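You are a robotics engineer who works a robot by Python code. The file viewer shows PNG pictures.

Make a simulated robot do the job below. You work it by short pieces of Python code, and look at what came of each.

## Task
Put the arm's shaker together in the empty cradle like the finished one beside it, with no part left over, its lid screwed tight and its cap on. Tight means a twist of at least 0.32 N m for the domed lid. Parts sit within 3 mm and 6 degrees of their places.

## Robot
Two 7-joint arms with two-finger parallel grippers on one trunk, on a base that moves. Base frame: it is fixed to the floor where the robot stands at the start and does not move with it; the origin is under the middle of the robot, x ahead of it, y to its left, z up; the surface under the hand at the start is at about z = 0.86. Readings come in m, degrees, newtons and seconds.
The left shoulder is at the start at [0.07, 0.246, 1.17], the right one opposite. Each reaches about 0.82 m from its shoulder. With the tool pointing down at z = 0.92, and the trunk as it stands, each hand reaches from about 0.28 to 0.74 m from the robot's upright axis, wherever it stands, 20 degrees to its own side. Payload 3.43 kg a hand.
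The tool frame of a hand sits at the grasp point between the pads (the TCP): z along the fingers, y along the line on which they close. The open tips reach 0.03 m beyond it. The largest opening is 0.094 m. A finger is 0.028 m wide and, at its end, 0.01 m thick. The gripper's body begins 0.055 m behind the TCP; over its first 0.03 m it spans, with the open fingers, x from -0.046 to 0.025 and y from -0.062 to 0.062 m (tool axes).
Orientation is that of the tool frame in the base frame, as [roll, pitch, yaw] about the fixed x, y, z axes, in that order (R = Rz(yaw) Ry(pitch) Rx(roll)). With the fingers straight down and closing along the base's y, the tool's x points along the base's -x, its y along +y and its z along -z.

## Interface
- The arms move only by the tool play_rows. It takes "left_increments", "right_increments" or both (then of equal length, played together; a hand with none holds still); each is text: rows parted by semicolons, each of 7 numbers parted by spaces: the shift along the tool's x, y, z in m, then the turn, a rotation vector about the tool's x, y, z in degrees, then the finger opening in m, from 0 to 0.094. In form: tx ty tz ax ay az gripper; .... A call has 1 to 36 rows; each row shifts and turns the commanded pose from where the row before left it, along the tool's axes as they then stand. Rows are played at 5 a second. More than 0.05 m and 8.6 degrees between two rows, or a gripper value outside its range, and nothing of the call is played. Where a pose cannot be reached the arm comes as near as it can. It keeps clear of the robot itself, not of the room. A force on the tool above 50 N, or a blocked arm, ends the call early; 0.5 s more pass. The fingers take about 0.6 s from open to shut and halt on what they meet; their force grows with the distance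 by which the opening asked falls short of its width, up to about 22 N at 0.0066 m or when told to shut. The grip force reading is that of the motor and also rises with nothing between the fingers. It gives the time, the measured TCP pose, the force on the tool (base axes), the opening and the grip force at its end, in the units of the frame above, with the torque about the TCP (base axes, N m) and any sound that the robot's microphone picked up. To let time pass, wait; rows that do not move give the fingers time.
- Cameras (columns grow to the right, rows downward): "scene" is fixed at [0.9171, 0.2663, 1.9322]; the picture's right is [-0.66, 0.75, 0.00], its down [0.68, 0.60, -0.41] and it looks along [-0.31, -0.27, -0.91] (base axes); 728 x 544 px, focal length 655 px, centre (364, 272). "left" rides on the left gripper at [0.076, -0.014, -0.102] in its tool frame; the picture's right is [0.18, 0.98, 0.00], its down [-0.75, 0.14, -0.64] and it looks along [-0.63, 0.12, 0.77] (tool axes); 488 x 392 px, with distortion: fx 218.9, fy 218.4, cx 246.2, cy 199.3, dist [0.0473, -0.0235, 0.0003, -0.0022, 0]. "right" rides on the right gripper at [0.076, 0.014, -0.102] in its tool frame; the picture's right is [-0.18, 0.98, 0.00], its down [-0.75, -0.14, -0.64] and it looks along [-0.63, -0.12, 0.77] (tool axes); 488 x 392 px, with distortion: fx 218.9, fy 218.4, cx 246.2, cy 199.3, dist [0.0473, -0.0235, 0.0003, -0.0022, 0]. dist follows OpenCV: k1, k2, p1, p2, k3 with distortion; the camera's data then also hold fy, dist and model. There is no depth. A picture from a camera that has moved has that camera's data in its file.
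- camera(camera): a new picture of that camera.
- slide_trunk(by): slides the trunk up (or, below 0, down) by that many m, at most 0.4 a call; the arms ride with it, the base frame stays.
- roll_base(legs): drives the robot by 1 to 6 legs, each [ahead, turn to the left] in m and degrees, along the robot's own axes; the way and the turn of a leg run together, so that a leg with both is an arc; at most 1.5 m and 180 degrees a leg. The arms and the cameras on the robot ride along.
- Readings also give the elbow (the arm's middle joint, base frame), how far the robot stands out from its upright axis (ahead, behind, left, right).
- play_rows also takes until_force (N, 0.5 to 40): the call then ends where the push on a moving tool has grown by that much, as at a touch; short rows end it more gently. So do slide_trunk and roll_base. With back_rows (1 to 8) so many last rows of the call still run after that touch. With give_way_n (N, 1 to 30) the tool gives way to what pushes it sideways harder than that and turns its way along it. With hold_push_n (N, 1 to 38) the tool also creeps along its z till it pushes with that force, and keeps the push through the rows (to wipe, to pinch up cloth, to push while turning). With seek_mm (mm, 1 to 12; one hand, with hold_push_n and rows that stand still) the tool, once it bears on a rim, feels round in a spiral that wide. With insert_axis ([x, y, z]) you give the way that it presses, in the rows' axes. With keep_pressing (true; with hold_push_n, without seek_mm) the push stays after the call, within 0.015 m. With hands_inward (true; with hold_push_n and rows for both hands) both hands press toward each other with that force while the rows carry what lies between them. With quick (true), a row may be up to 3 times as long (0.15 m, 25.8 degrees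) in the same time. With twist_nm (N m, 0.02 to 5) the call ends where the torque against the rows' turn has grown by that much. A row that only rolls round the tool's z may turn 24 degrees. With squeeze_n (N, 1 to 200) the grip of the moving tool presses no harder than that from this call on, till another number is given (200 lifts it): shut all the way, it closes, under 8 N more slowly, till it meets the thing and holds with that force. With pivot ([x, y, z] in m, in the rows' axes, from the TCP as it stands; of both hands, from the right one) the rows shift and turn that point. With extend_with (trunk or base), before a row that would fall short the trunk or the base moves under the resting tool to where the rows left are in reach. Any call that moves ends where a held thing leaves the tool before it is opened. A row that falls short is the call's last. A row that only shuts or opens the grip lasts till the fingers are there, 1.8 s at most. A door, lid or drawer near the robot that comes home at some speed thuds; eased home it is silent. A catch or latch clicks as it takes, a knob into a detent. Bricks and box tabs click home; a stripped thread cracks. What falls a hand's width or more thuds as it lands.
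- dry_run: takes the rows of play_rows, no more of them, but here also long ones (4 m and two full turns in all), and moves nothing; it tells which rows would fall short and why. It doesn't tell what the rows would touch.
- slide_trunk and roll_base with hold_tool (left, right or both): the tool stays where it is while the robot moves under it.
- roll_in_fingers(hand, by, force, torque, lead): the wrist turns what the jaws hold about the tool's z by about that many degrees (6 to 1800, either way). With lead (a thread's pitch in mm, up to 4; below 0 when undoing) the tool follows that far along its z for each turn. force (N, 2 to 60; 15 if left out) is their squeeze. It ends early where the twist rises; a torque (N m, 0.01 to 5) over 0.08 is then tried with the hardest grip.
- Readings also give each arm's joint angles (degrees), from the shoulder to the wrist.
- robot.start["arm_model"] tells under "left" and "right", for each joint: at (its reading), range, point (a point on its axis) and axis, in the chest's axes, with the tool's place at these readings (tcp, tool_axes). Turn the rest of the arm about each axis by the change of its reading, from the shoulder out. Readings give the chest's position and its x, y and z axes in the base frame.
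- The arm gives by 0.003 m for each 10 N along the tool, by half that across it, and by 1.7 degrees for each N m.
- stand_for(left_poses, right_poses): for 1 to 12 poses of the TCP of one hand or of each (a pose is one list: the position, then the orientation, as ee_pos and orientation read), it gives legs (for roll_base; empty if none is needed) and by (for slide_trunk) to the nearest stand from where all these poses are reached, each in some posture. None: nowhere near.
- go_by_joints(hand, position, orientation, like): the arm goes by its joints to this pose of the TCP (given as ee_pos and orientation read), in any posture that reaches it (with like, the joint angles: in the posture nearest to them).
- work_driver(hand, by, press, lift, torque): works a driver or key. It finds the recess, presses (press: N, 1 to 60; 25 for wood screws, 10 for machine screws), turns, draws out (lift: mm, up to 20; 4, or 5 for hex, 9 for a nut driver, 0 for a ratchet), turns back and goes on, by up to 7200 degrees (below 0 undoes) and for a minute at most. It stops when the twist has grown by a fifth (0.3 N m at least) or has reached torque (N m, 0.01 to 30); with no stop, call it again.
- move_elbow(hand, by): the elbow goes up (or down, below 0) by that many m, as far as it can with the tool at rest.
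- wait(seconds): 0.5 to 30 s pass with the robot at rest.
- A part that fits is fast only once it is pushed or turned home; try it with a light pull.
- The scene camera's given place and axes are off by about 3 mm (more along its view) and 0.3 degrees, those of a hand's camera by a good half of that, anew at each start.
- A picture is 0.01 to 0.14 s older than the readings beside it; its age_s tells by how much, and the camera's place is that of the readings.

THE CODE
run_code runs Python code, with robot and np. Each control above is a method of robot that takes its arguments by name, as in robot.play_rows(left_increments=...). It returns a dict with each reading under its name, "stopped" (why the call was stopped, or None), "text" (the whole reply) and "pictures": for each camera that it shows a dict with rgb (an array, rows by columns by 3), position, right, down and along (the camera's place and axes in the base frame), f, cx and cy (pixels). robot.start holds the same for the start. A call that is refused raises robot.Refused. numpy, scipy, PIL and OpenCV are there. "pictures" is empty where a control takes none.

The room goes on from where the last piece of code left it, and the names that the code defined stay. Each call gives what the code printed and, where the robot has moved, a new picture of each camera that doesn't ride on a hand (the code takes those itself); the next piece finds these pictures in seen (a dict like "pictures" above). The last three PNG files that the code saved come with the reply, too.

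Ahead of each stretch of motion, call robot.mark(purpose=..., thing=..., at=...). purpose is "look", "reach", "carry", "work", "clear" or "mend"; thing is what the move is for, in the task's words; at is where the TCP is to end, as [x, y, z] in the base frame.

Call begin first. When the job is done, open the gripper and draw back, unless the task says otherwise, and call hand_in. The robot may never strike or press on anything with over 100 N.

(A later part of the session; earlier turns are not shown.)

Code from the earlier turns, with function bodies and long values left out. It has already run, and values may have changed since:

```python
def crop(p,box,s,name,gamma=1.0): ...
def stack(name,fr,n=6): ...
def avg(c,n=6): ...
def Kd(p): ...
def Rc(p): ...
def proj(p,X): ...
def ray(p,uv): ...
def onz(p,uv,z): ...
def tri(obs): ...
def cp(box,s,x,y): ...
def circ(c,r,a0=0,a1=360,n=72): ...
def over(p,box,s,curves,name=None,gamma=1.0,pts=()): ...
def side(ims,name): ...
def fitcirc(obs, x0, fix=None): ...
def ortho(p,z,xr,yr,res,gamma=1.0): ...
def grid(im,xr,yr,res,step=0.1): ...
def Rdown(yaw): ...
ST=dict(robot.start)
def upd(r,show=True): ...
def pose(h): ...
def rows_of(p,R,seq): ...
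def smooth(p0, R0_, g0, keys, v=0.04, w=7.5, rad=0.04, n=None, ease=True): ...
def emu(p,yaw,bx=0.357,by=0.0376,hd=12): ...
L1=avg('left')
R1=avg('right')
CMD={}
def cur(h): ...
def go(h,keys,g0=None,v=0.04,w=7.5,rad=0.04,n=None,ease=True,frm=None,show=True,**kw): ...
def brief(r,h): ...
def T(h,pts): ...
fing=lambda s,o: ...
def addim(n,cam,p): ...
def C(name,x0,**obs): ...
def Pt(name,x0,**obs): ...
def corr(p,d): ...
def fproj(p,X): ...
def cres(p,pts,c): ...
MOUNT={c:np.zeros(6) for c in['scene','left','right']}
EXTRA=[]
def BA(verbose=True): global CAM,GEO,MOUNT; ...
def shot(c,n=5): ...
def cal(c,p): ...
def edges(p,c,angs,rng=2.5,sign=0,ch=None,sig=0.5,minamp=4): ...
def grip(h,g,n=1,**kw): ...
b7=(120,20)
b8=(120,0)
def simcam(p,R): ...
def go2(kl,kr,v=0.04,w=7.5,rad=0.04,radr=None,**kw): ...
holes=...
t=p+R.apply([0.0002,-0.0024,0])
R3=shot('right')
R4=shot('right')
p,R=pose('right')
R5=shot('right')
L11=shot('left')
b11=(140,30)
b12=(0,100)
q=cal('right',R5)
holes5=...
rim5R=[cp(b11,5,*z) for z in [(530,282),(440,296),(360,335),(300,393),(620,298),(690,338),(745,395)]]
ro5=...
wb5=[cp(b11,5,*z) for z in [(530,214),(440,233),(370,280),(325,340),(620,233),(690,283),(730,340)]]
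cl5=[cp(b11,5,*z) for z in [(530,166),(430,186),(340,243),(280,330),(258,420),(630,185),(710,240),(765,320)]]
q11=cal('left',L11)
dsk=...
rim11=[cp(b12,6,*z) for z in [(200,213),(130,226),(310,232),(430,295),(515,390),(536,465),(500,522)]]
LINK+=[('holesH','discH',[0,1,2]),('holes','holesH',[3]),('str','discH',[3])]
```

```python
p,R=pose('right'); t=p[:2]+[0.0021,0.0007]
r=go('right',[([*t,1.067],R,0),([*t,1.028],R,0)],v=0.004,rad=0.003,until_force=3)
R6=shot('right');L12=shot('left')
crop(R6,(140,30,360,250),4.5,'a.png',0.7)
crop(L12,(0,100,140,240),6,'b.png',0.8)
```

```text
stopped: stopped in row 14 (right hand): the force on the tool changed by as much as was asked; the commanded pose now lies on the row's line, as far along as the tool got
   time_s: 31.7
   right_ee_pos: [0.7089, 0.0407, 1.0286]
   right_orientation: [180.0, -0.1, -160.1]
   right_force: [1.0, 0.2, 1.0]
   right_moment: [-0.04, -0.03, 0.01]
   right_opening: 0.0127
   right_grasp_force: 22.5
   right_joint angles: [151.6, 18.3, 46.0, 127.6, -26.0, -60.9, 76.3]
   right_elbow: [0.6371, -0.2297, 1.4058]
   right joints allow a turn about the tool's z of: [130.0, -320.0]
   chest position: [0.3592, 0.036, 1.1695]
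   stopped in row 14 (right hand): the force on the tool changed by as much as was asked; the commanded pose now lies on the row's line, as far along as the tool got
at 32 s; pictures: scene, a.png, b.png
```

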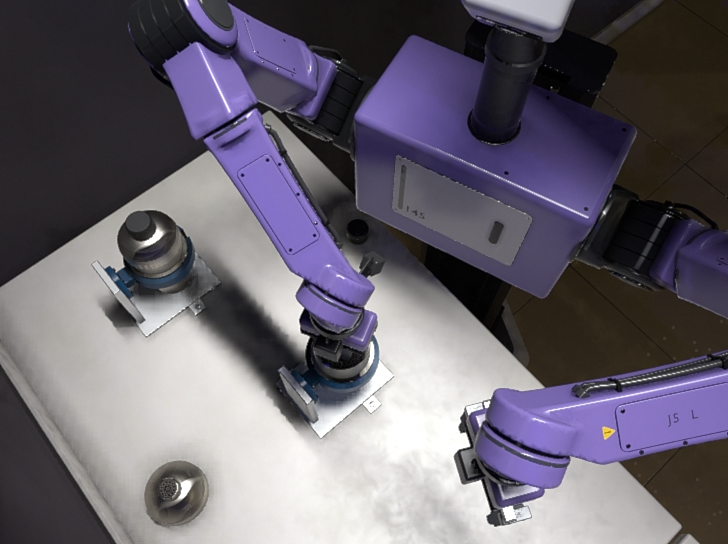

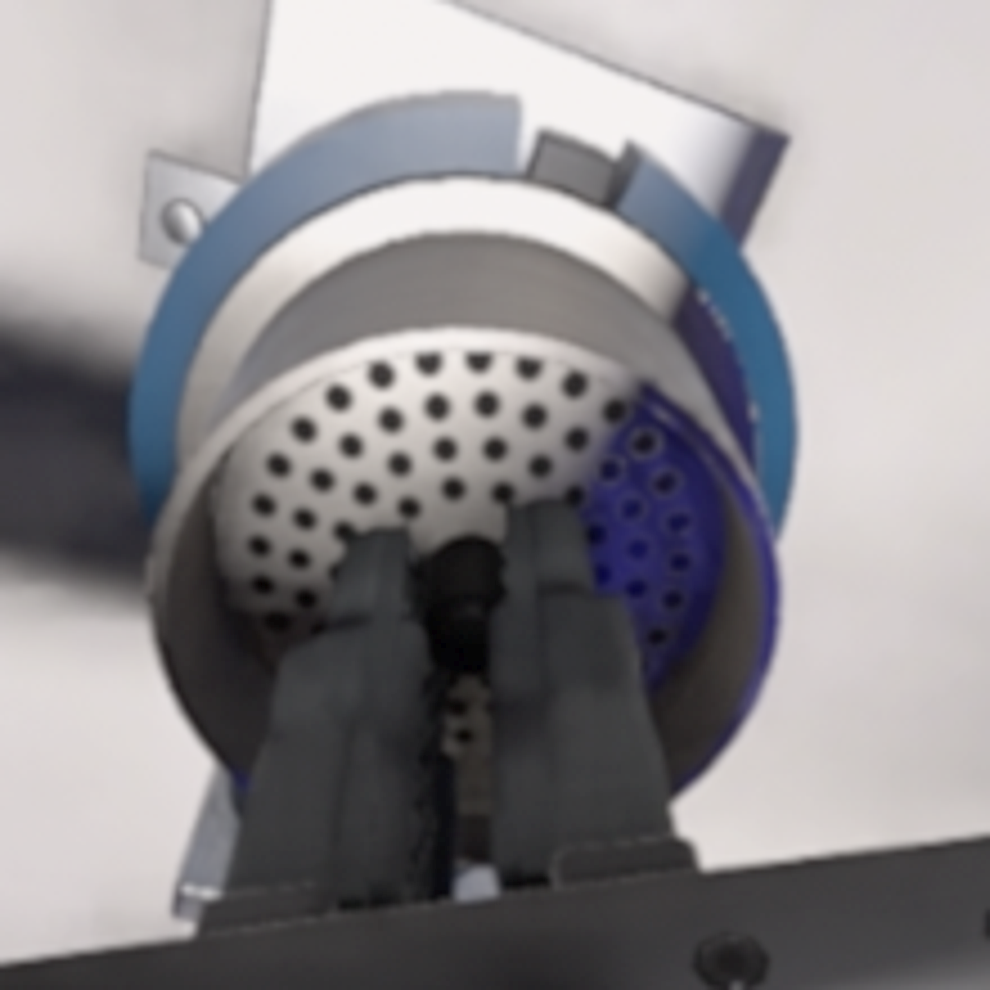

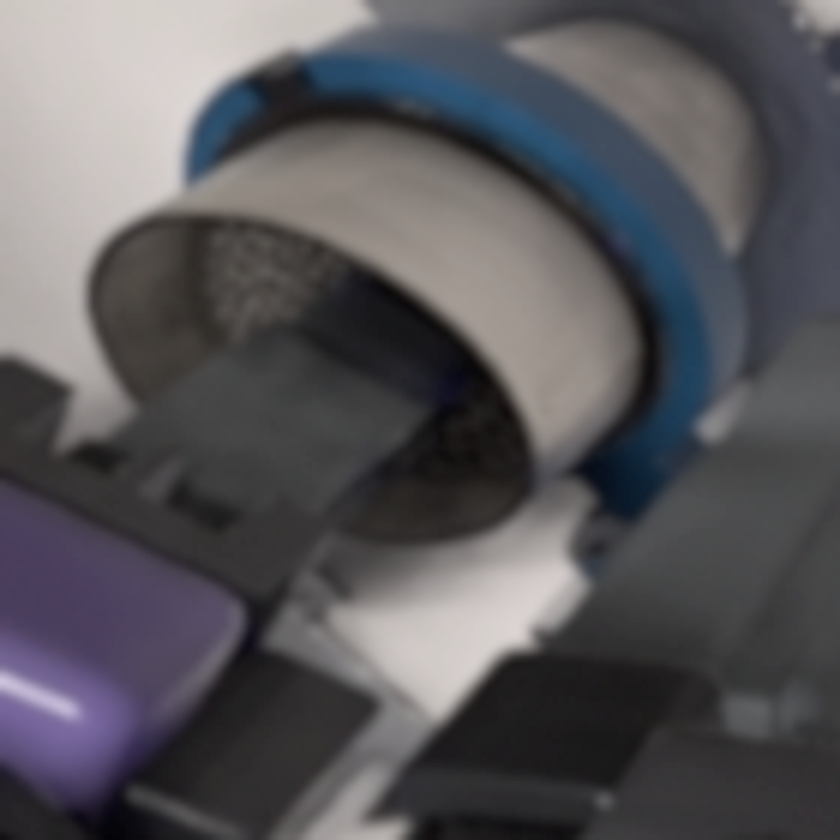

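```python
q=cal('right',R1)
print('foot',onz(q,[(100/2.2,255/2.2),(400/2.2,303/2.2),(600/2.2,336/2.2),(690/2.2,349/2.2)],0.86))
ql=cal('left',L1)
print('neck base',[ (z,fitcirc([(ql,[cp((0,60),9,*w) for w in [(120,322),(180,315),(250,350),(305,410),(318,455),(290,485)]])],[1.022,-.028,z,.0155],[2,3])[0]) for z in (0.895,0.9,0.905)])
print('neck top',[ (z,fitcirc([(ql,[cp((0,60),9,*w) for w in [(82,385),(110,355),(170,368),(225,415),(247,465),(215,497),(150,485),(95,435)]])],[1.022,-.028,z,.0155],[2])[0]) for z in (0.915,0.92)])
print('lid foot',[ (z,fitcirc([(ql,[cp((0,60),9,*w) for w in [(200,120),(270,115),(380,160),(490,250),(570,350),(597,440),(580,510)]])],[1.022,-.028,z,.047],[2])[0]) for z in (0.86,)])
print('skirt top',[ (z,fitcirc([(ql,[cp((0,60),9,*w) for w in [(52,240),(80,175),(150,145),(250,163),(380,250),(480,360),(528,460),(500,545),(410,575),(300,550)]])],[1.022,-.028,z,.047],[2])[0]) for z in (0.872,0.876,0.88)])
p,R=pose('right')
lid=[1.0225,-0.028]
seq=[([p[0],p[1],1.09],Rdown(20),.03),([*lid,1.06],Rdown(100),.055),([*lid,0.932],Rdown(100),.055),([*lid,1.1],Rdown(110),.03),([0.708,0.04,1.12],Rdown(240),.03),([0.708,0.04,1.08],Rdown(240),.03),([0.708,0.04,1.08],Rdown(130),.03),([0.708,0.04,1.08],Rdown(20),.03),([0.708,0.04,1.08],Rdown(-70),.03)]
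print(robot.dry_run(right_increments=rows_of(p,R,[(np.array(a),b,c) for a,b,c in seq]))['text'])
```

```text
foot [[ 1.0388 -0.5341  0.86  ]
 [ 1.0822 -0.2449  0.86  ]
 [ 1.1174 -0.0234  0.86  ]
 [ 1.1327  0.0831  0.86  ]]
neck base [(0.895, array([ 1.0257, -0.0321,  0.895 ,  0.0155])), (0.9, array([ 1.0226, -0.0284,  0.9   ,  0.0155])), (0.905, array([ 1.0195, -0.0248,  0.905 ,  0.0155]))]
neck top [(0.915, array([ 1.0247, -0.0311,  0.915 ,  0.0151])), (0.92, array([ 1.0214, -0.0271,  0.92  ,  0.015 ]))]
lid foot [(0.86, array([ 1.0235, -0.0288,  0.86  ,  0.0485]))]
skirt top [(0.872, array([ 1.0282, -0.0353,  0.872 ,  0.0465])), (0.876, array([ 1.0258, -0.0324,  0.876 ,  0.0461])), (0.88, array([ 1.0233, -0.0295,  0.88  ,  0.0457]))]
every row is in reach
at 32 s; pictures: scene
```

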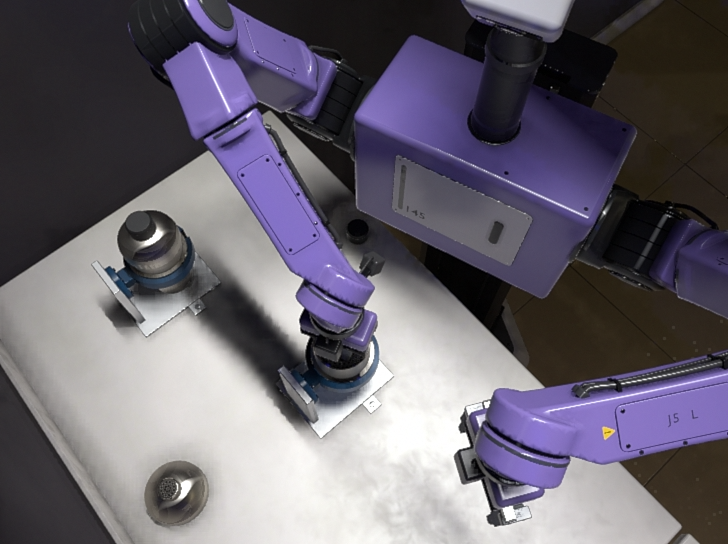

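```python
robot.mark(purpose='clear',thing='strainer',at=[0.709,0.041,1.09])
r=grip('right',0.024)
p,R=pose('right')
robot.mark(purpose='reach',thing='domed lid',at=[1.0228,-0.0285,0.932])
r=go('right',[([p[0],p[1],1.10],R,0.024),([1.0228,-0.0285,1.07],Rdown(90),0.055),([1.0228,-0.0285,0.975],Rdown(90),0.055)],v=0.036,rad=0.04)
R7=shot('right');L13=shot('left');S13=shot('scene')
q=cal('right',R7)
over(q,(120,0,400,260),4,[circ([1.0228,-.0285,.9185],.0153),circ([1.0228,-.0285,.90],.0155),circ([1.0228,-.0285,.86],.047),T('right',fing(1,0.055)),T('right',fing(-1,0.055))],'a.png',0.7)
side([crop(L13,(0,100,140,240),5,None,0.8),crop(S13,(290,295,400,405),6.3,None)],'b.png')
```

```text
stopped: None
   time_s: 32.3
   right_ee_pos: [0.709, 0.0409, 1.0285]
   right_orientation: [180.0, -0.1, -160.1]
   right_force: [-0.3, 0.7, -0.5]
   right_mean force: [-0.09, -0.19, 0.3]
   right_moment: [-0.01, -0.04, -0.04]
   right_opening: 0.0237
   right_grasp_force: 0.1
   right_joint angles: [151.6, 18.3, 46.0, 127.5, -26.1, -60.9, 76.3]
   right_elbow: [0.6398, -0.2283, 1.4067]
   right joints allow a turn about the tool's z of: [130.0, -320.0]
   chest position: [0.3593, 0.036, 1.1695]
stopped: None
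   time_s: 35.9
   right_ee_pos: [1.0225, -0.0272, 0.9772]
   right_orientation: [-179.7, 0.0, -89.5]
   right_force: [0.6, -0.2, -0.2]
   right_moment: [-0.01, 0.02, -0.02]
   right_opening: 0.0546
   right_grasp_force: 0.0
   right_joint angles: [107.3, 23.1, 56.4, 61.0, -36.0, -90.2, -22.3]
   right_elbow: [0.7594, -0.2242, 1.2363]
   right joints allow a turn about the tool's z of: [230.0, -160.0]
   chest position: [0.3593, 0.0359, 1.1689]
at 36 s; pictures: scene, a.png, b.png
```

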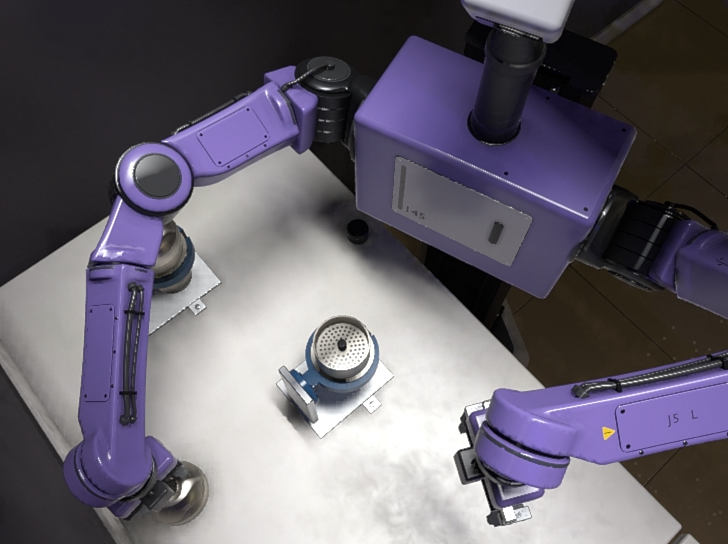

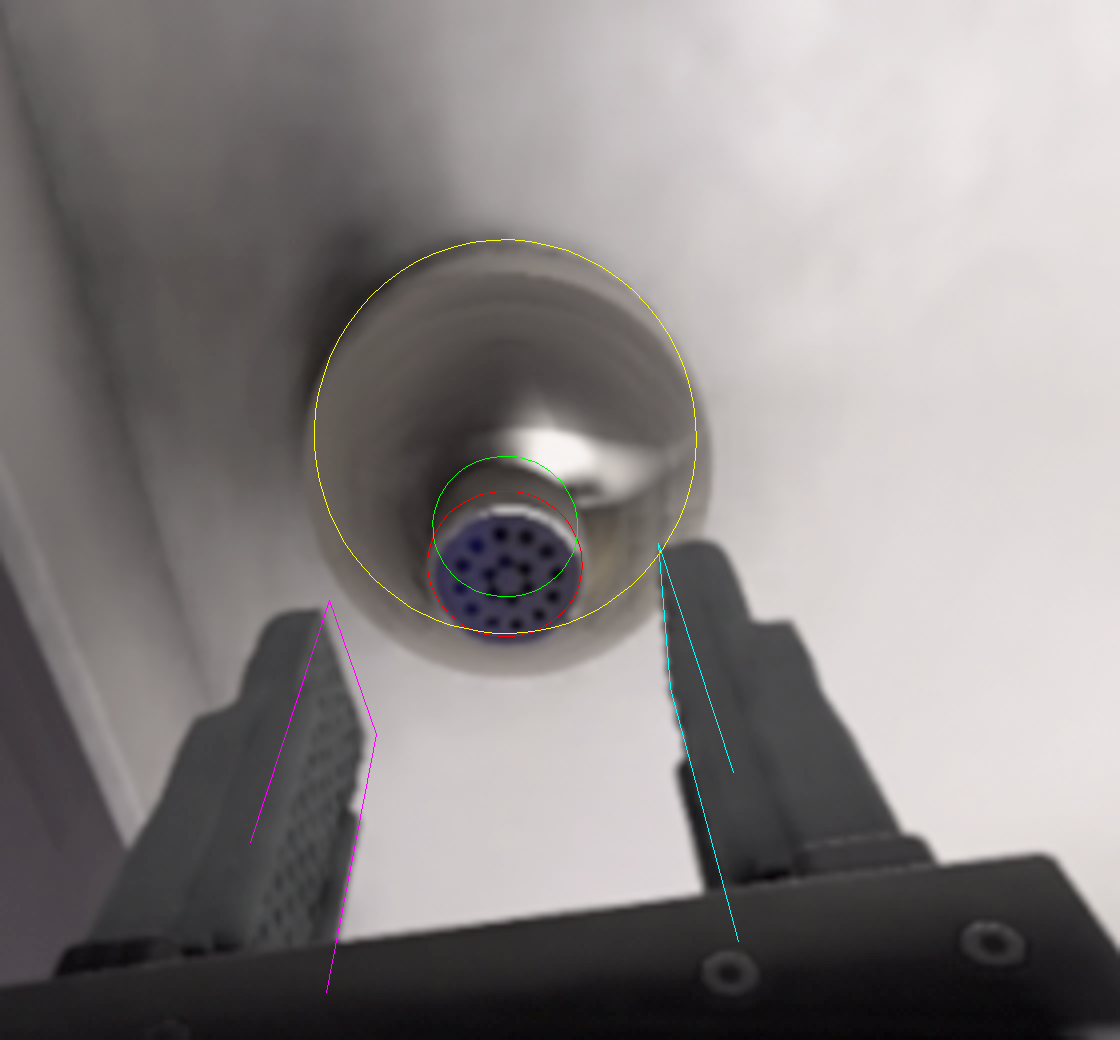

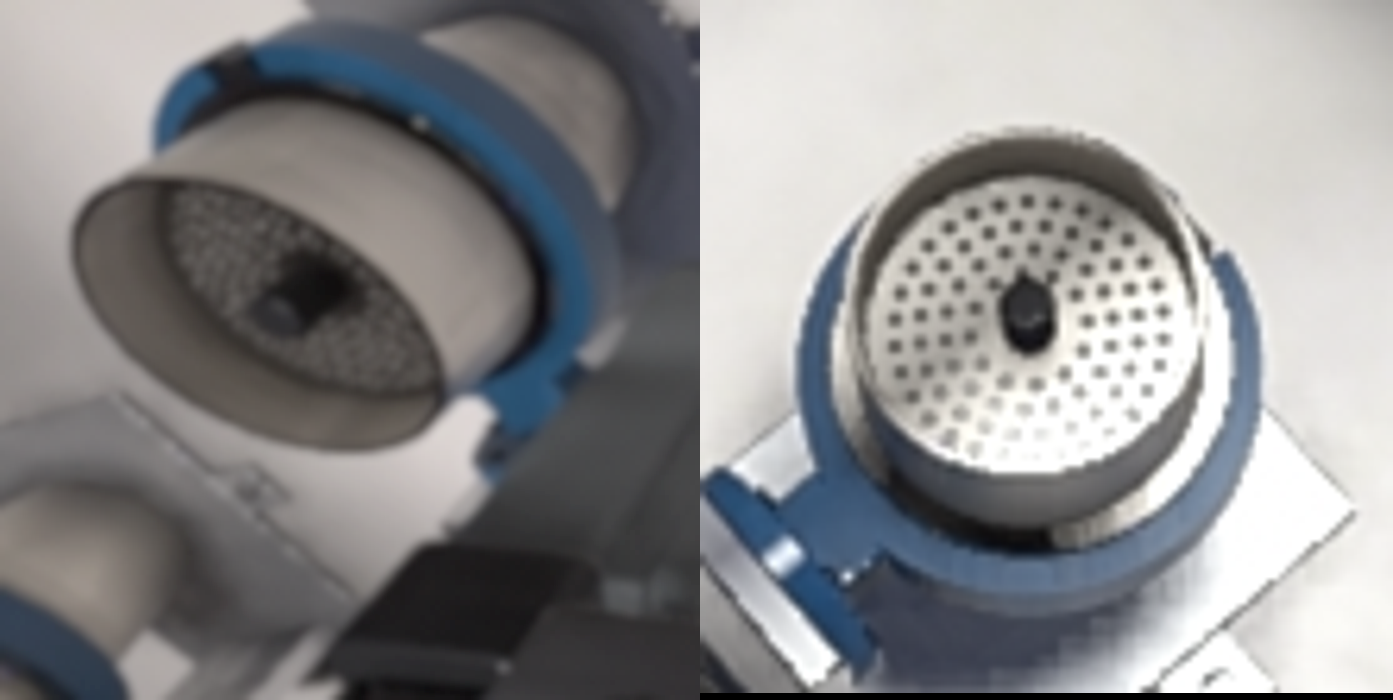

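```python
p,R=pose('right'); q=cal('right',R7)
k=onz(q,cp(b8,4,509,579),0.9185); o=R.inv().apply(k-p); print(k,o)
lidsil=[cp(b8,4,*z) for z in [(303,470),(320,565),(400,645),(510,678),(620,645),(712,460),(690,370)]]
print(fitcirc([(q,lidsil)],[1.023,-.028,.879,.047],[2]), fitcirc([(q,[cp(b8,4,*z) for z in [(500,246),(430,262),(370,300),(580,260),(640,300),(690,365)]])],[1.023,-.028,.86,.047],[2,3]))
t=k[:2]
robot.mark(purpose='reach',thing='domed lid',at=[t[0],t[1],0.9325])
r=go('right',[([*t,0.96],Rdown(90),0.055),([*t,0.9325],Rdown(90),0.05)],v=0.011,rad=0.006)
R8=shot('right');q=cal('right',R8)
over(q,(120,20,400,280),4,[circ([*t,.9185],.0153),circ([*t,.90],.0155),circ([*t,.86],.047),T('right',fing(1,0.05)),T('right',fing(-1,0.05))],'a.png',0.7)
```

```text
[ 1.0224 -0.0261  0.9185] [-0.0011  0.0004  0.0587]
(array([ 1.0226, -0.0263,  0.879 ,  0.0477]), np.float64(0.4961970212537998)) (array([ 1.0222, -0.0275,  0.86  ,  0.047 ]), np.float64(0.5307056172804686))
stopped: None
   time_s: 37.4
   right_ee_pos: [1.0221, -0.0264, 0.9339]
   right_orientation: [-179.8, 0.0, -90.2]
   right_force: [-0.4, 0.3, 1.1]
   right_moment: [-0.01, 0.0, 0.0]
   right_opening: 0.0508
   right_grasp_force: 0.1
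   right_joint angles: [102.9, 22.4, 56.1, 60.1, -39.5, -85.5, -23.3]
   right_elbow: [0.7623, -0.2208, 1.2137]
   right joints allow a turn about the tool's z of: [230.0, -160.0]
   chest position: [0.3588, 0.0361, 1.1686]
at 37 s; pictures: scene, a.png
```

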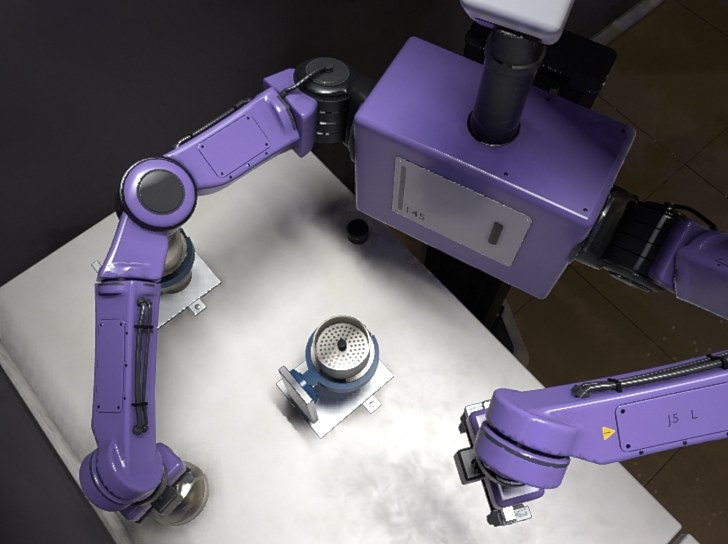

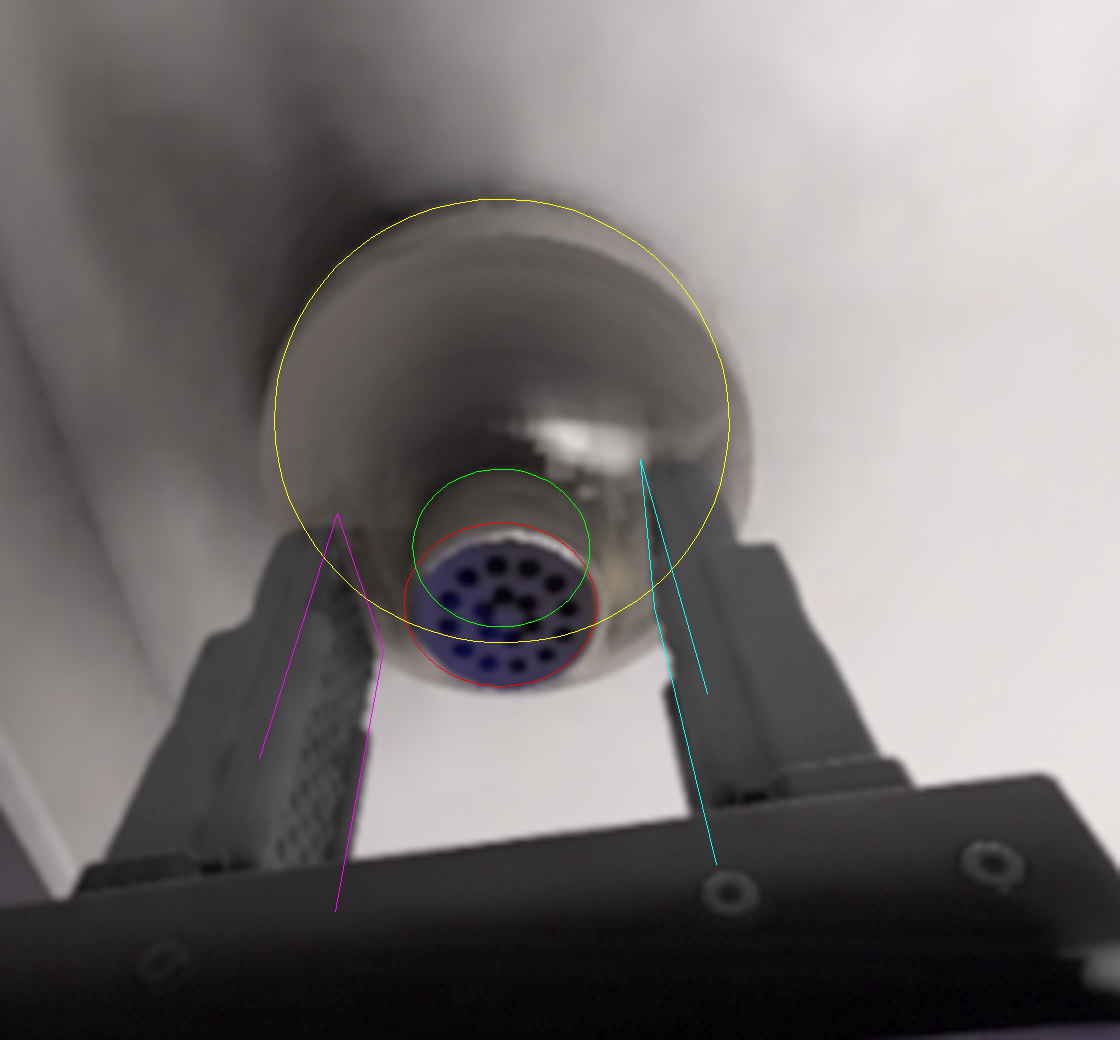

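```python
r=robot.play_rows(right_increments='-0.0005 0 0.002 0 0 0 0.042; 0 0 0 0 0 0 0'); CMD['rightg']=0; upd(r,False); brief(r,'right')
R9=shot('right'); lidgrip=pose('right')
assert 0.026<ST['right_opening']<0.034
p,R=pose('right')
robot.mark(purpose='carry',thing='domed lid',at=[0.708,0.040,1.085])
r=go('right',[([p[0]-0.03,p[1]+0.006,1.115],Rdown(115),0),([0.708,0.040,1.13],Rdown(238),0),([0.708,0.040,1.108],Rdown(240),0)],v=0.035,w=8,rad=0.08)
R10=shot('right');L14=shot('left');S14=shot('scene')
q=cal('right',R10)
over(q,(120,20,400,280),4,[circ(GEO['rimC'],GEO['rimC'][3]),circ(GEO['ringO'],GEO['ringO'][3])],'a.png',0.7)
side([crop(L14,(0,100,140,240),5,None,0.8),crop(S14,(280,275,410,405),5.4,None)],'b.png')
crop(R9,(120,20,400,280),4,'c.png',0.7)
```

```text
stopped: None
   time_s: 38.4
   right_ee_pos: [1.0222, -0.0247, 0.9325]
   right_orientation: [-179.8, 0.1, -90.2]
   right_force: [-0.4, 0.1, 4.9]
   right_moment: [0.13, -0.05, 0.01]
   right_opening: 0.031
   right_grasp_force: 21.8
   right_joint angles: [102.7, 22.2, 56.1, 59.8, -39.4, -85.4, -23.4]
   right_elbow: [0.7636, -0.2181, 1.2133]
   right joints allow a turn about the tool's z of: [230.0, -160.0]
   chest position: [0.3575, 0.0361, 1.1677]
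stopped: None
   time_s: 43.7
   right_ee_pos: [0.7093, 0.0396, 1.1083]
   right_orientation: [-179.8, 0.1, 59.8]
   right_force: [0.4, -1.1, -1.4]
   right_moment: [0.04, -0.01, -0.01]
   right_opening: 0.031
   right_grasp_force: 22.9
   right_joint angles: [111.3, 37.5, 93.3, 123.1, -28.4, -115.4, -102.7]
   right_elbow: [0.7371, -0.294, 1.2641]
   right joints allow a turn about the tool's z of: [330.0, -110.0]
   chest position: [0.3578, 0.0365, 1.1716]
at 44 s; pictures: scene, a.png, b.png, c.png
```

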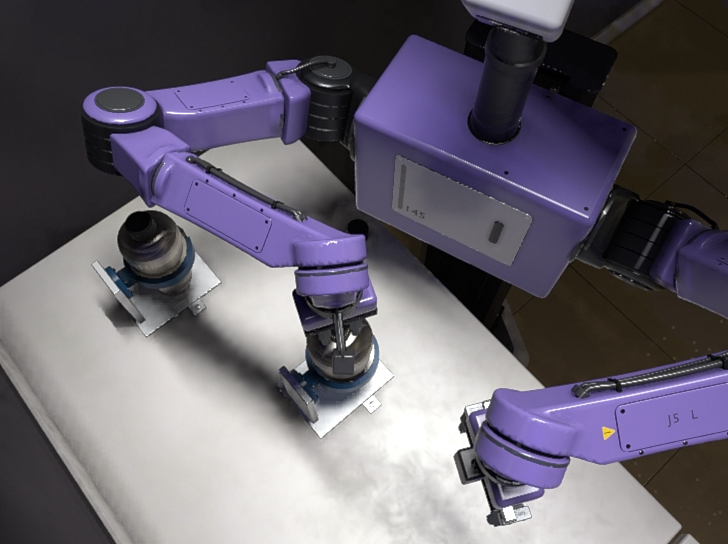

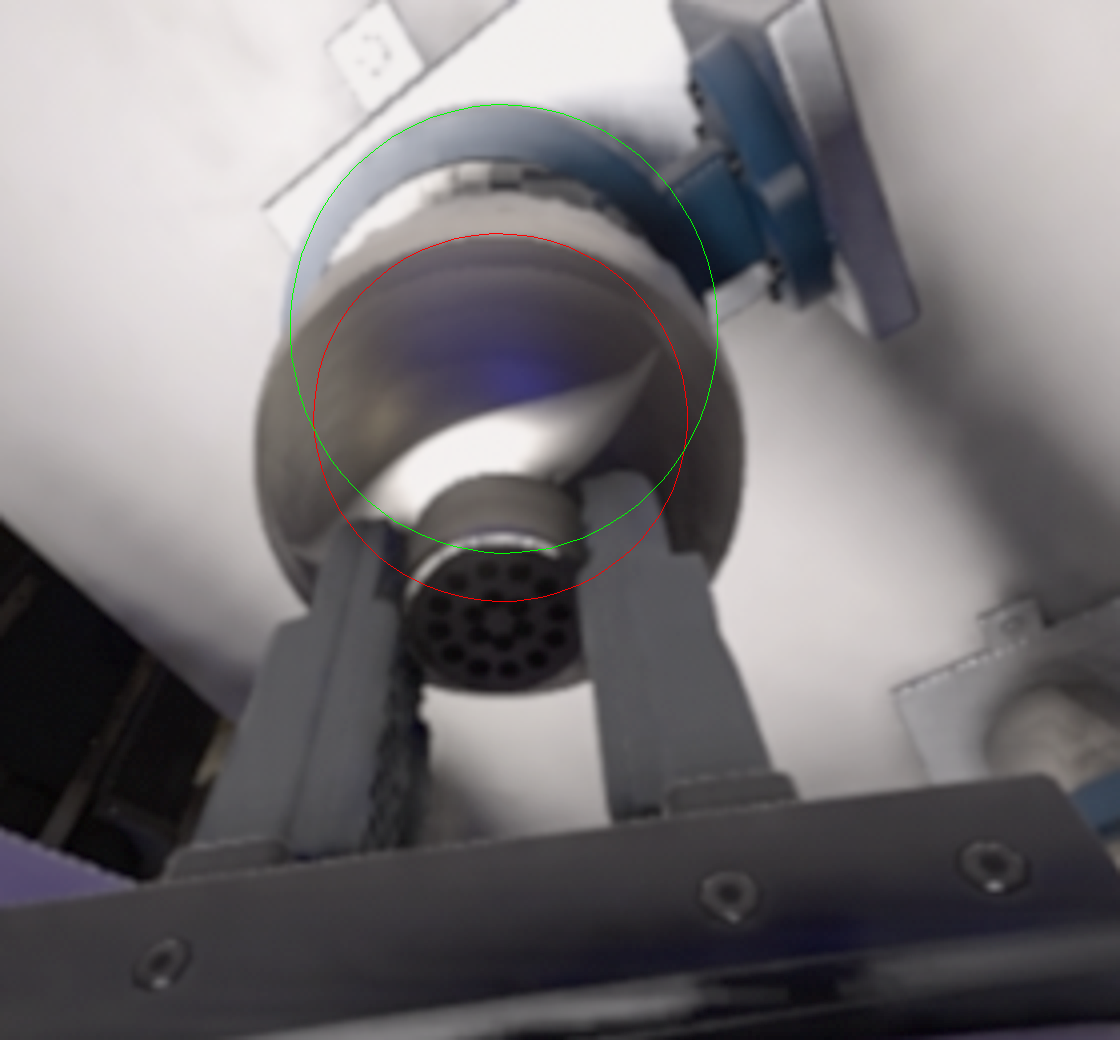

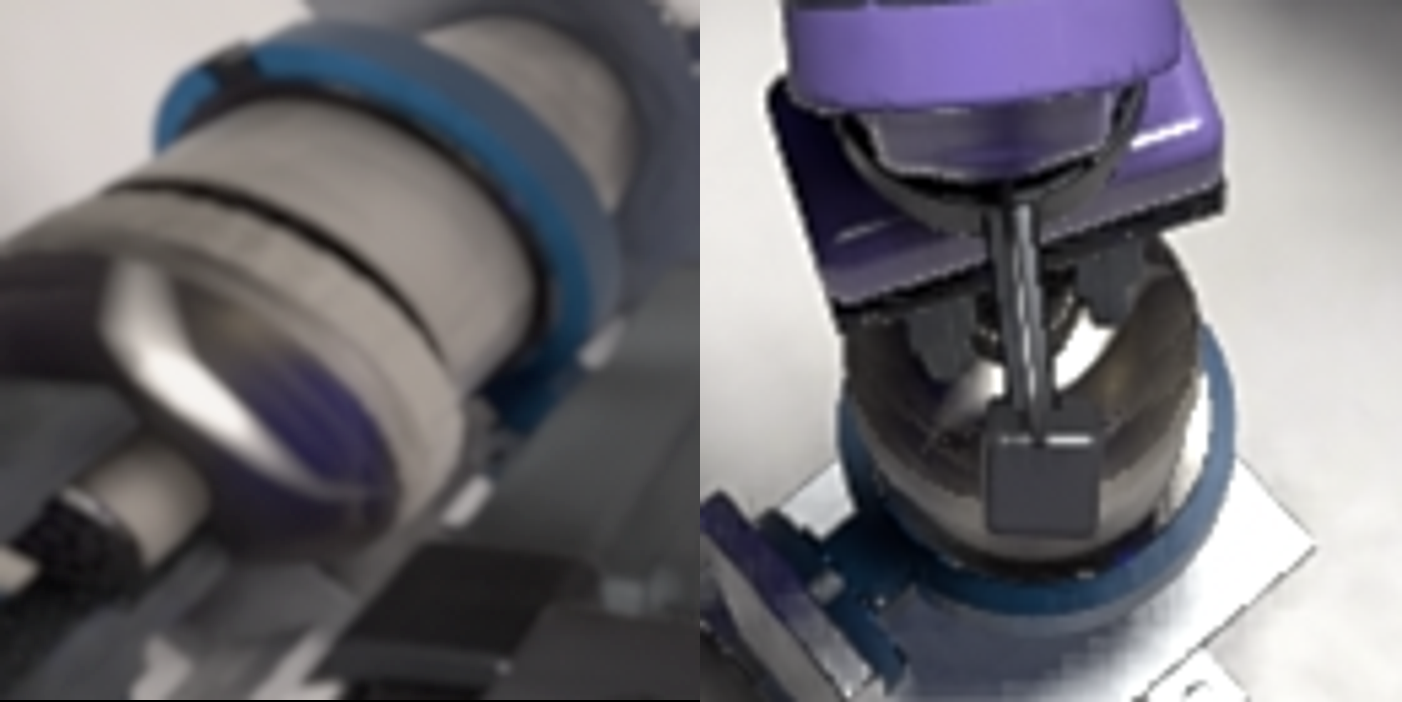

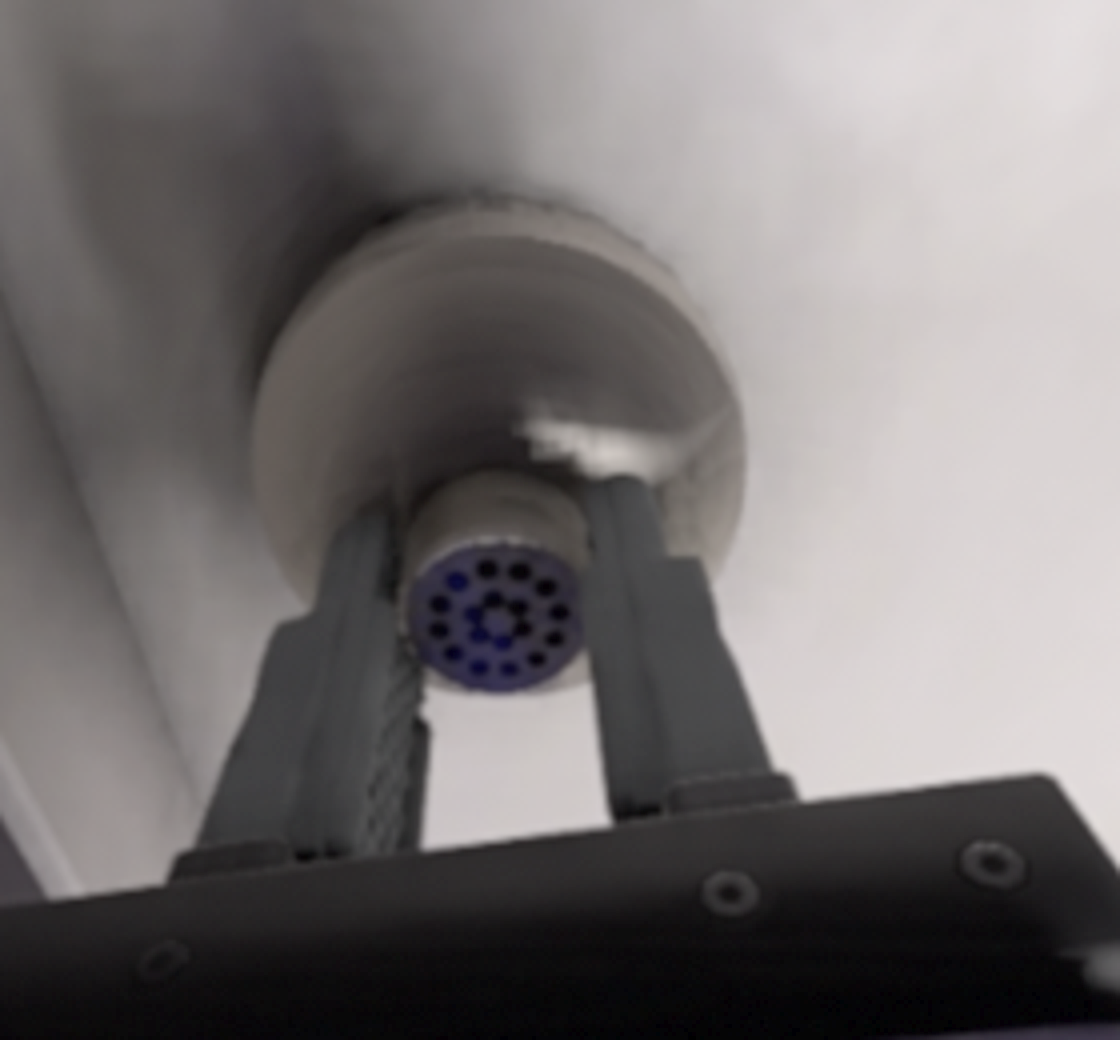

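```python
p,R=pose('right'); dz=p[2]-lidgrip[0][2]; print(dz)
q=cal('right',R10)
k=onz(q,cp(b7,4,498,621),0.9185+dz); print('neck',k,R.inv().apply(k-p))
q9=cal('right',R9); k9=onz(q9,cp(b7,4,498,619),0.9185); print('neck at grip',lidgrip[1].inv().apply(k9-lidgrip[0]))
sil=[cp(b7,4,*z) for z in [(254,450),(265,375),(275,545),(300,595),(745,450),(735,380),(725,545),(500,697),(440,690),(570,688)]]
for z in [0.876,0.88,0.884]: print('sil',fitcirc([(q,sil)],[.708,.04,z+dz,.047],[2]))
foot=[cp(b7,4,*z) for z in [(500,192),(430,203),(370,233),(325,275),(570,203),(630,235),(680,285)]]
print('foot',fitcirc([(q,foot)],[.708,.04,0.86+dz,.047],[2,3]),fitcirc([(q,foot)],[.708,.04,0.86+dz,.047],[2]))
ro10=[cp(b7,4,*z) for z in [(500,104),(430,115),(360,158),(310,225),(283,310),(570,114),(630,150),(707,290)]]
print('ring',fitcirc([(q,ro10)],[.708,.04,0.9692,.0567],[2,3]))
cl10=[cp(b7,4,*z) for z in [(490,159),(430,170),(370,205),(330,260),(560,171),(610,200)]]
print('collar',fitcirc([(q,cl10)],[.708,.04,0.974,.0488],[2,3]))
ql=cal('left',L14)
over(ql,(0,100,140,240),7,[circ([.7075,.0398,1.0206],.0417),circ([p[0],p[1],.86+dz],.047),circ([p[0],p[1],.879+dz],.047),circ([p[0],p[1],.9185+dz],.0155)],'a.png',0.8)
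ss=cal('scene',S14)
over(ss,(290,295,400,405),9,[circ(GEO['ringO'],GEO['ringO'][3]),circ([p[0],p[1],.86+dz],.047),circ([p[0],p[1],.879+dz],.047)],'b.png',0.8)
```

```text
0.17580000000000007
neck [0.7066 0.0397 1.0943] [-0.0012 -0.0024  0.014 ]
neck at grip [-0.0015 -0.001   0.014 ]
sil (array([0.7061, 0.0389, 1.0518, 0.0482]), np.float64(0.7302644096278169))
sil (array([0.7074, 0.0403, 1.0558, 0.047 ]), np.float64(0.7117998260174954))
sil (array([0.7087, 0.0418, 1.0598, 0.0458]), np.float64(0.6933495470978038))
foot (array([0.7085, 0.0419, 1.0358, 0.047 ]), np.float64(0.23158084105219154)) (array([0.7098, 0.0434, 1.0358, 0.0453]), np.float64(0.05396338350125957))
ring (array([0.706 , 0.0401, 0.9692, 0.0567]), np.float64(0.41594996310209165))
collar (array([0.7041, 0.0395, 0.974 , 0.0488]), np.float64(0.14536594617199522))
at 44 s; pictures: a.png, b.png
```

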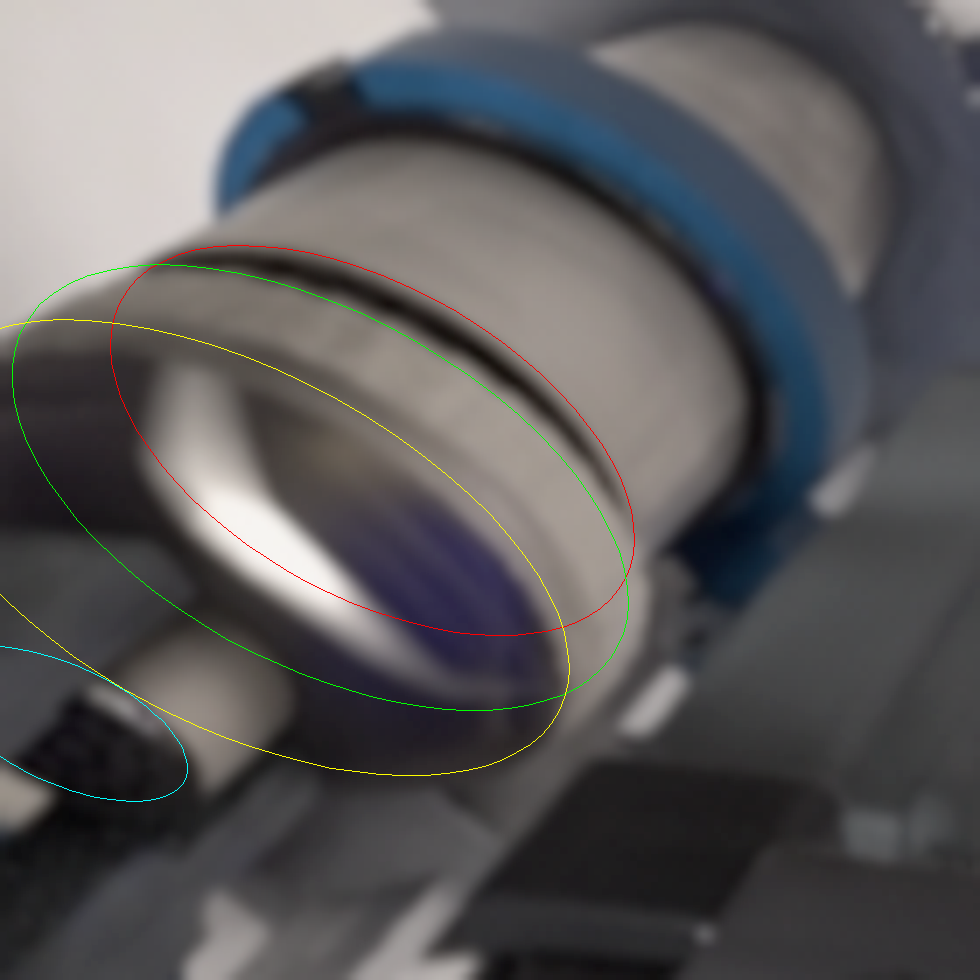

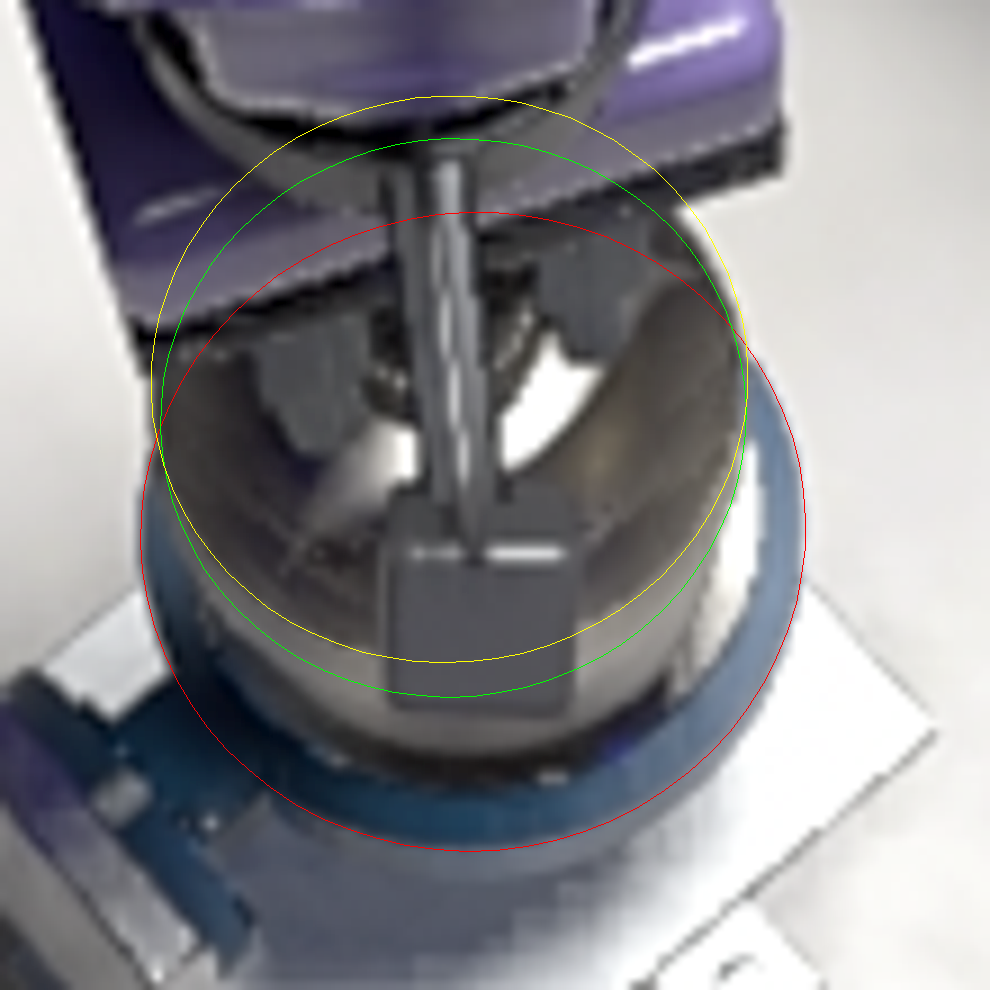

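```python
rr=robot.camera(camera='right'); print(rr['text'][:600]); print(rr['pictures']['right']['position'],R10['position'])
addim('R10','right',R10);addim('L14','left',L14);addim('S14','scene',S14)
footL=[cp(b12,7,*z) for z in [(150,272),(250,278),(380,312),(490,378),(580,460),(635,545),(648,610)]]
rimL14=[cp(b12,7,*z) for z in [(190,254),(260,254),(380,286),(490,356),(580,443)]]
roL14=[cp(b12,7,*z) for z in [(218,200),(240,140),(365,62),(450,60),(560,97),(680,180),(780,300),(825,420),(815,490)]]
b13=(290,295)
silS=[cp(b13,9,*z) for z in [(682,210),(730,295),(745,380),(148,380),(158,450)]]
C('ringO',0,R10=ro10,L14=roL14); C('rimC',0,L14=rimL14)
C('lidfoot',[.708,.04,1.036,.047],R10=foot,L14=footL)
C('lidtop',[.708,.04,1.055,.047],R10=sil[:7],S14=silS)
Pt('neckH',[.708,.04,1.094],R10=cp(b7,4,498,621))
Pt('pc1',0,R10=cp(b7,4,263,208)); Pt('tab',0,R10=cp(b7,4,372,53)); Pt('rtab',0,R10=cp(b7,4,1015,627)); Pt('rpc',0,R10=cp(b7,4,893,690))
LINK+=[('lidfoot','lidtop',[0,1,3]),('lidfoot','neckH',[0,1])]
EXTRA.append(lambda m,c,G:[(G['neckH'][2]-G['lidfoot'][2]-0.0585)/0.001])
BA(False)
print('lid - cup',GEO['lidfoot'][:2]-GEO['rimC'][:2],'lid - ring',GEO['lidfoot'][:2]-GEO['ringO'][:2])
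```

```text
taken
[0.7601 0.0988 1.212 ] [0.7601 0.0988 1.212 ]
ringO [0.7066 0.0395 0.9699 0.0567]
ringI [0.7065 0.0395 0.9697 0.0433]
rim0 [0.6912 0.2834 1.0089 0.0416]
col0 [0.6912 0.2834 0.9634 0.048 ]
rim2 [0.7171 0.3207 1.0088 0.0414]
col2 [0.7171 0.3206 0.9634 0.048 ]
str [ 0.88   -0.1703  0.8636  0.038 ]
rim4 [0.721  0.3283 1.0089 0.0416]
col4 [0.7209 0.3283 0.9633 0.0481]
rimC [0.7055 0.0396 1.0217 0.0416]
holes [ 0.8801 -0.1704  0.8636  0.0318]
holesH [0.7029 0.0387 1.0429 0.0317]
discH [0.7029 0.0387 1.0429 0.0378]
lidfoot [0.7095 0.0411 1.0334 0.047 ]
lidtop [0.7095 0.0411 1.0535 0.0469]
neck [ 1.0217 -0.0283  0.9196]
knob [ 0.8799 -0.1701  0.8847]
pc1 [0.6566 0.1064 0.8639]
pc2 [ 0.6397 -0.0106  0.8646]
tab [0.7163 0.1104 0.8664]
rtab [ 0.7876 -0.2336  0.866 ]
rpc [ 0.7272 -0.2375  0.8625]
rpc3 [ 0.8833 -0.2597  0.8627]
slA [0.6503 0.038  0.9701]
slB [0.652  0.0555 0.9701]
captop [ 0.4935 -0.1161  0.8844]
neckH [0.7094 0.041  1.0968]
lid - cup [0.0039 0.0015] lid - ring [0.0029 0.0016]
at 44 s; pictures: none, as the robot has not moved
```

```python
p,R=pose('right'); t=p[:2]+[-0.0031,-0.0012]
r=go('right',[([*t,1.103],Rdown(240),0),([*t,1.072],Rdown(240),0)],v=0.003,rad=0.003,until_force=4)
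R11=shot('right');L15=shot('left');S15=shot('scene')
crop(R11,(120,20,400,280),4,'a.png',0.7)
side([crop(L15,(0,100,140,240),5,None,0.8),crop(S15,(280,275,410,405),5.4,None)],'b.png')
```

```text
stopped: stopped in row 10 (right hand): the force on the tool changed by as much as was asked; the commanded pose now lies on the row's line, as far along as the tool got
   time_s: 46.3
   right_ee_pos: [0.7046, 0.0391, 1.0877]
   right_orientation: [-180.0, -0.1, 59.7]
   right_force: [-0.5, -0.1, -0.8]
   right_moment: [0.03, -0.04, -0.02]
   right_opening: 0.031
   right_grasp_force: 22.5
   right_joint angles: [109.1, 38.1, 92.2, 125.5, -32.6, -112.9, -102.9]
   right_elbow: [0.7352, -0.2942, 1.2524]
   right joints allow a turn about the tool's z of: [330.0, -110.0]
   chest position: [0.3577, 0.0363, 1.1716]
   stopped in row 10 (right hand): the force on the tool changed by as much as was asked; the commanded pose now lies on the row's line, as far along as the tool got
at 46 s; pictures: scene, a.png, b.png
```

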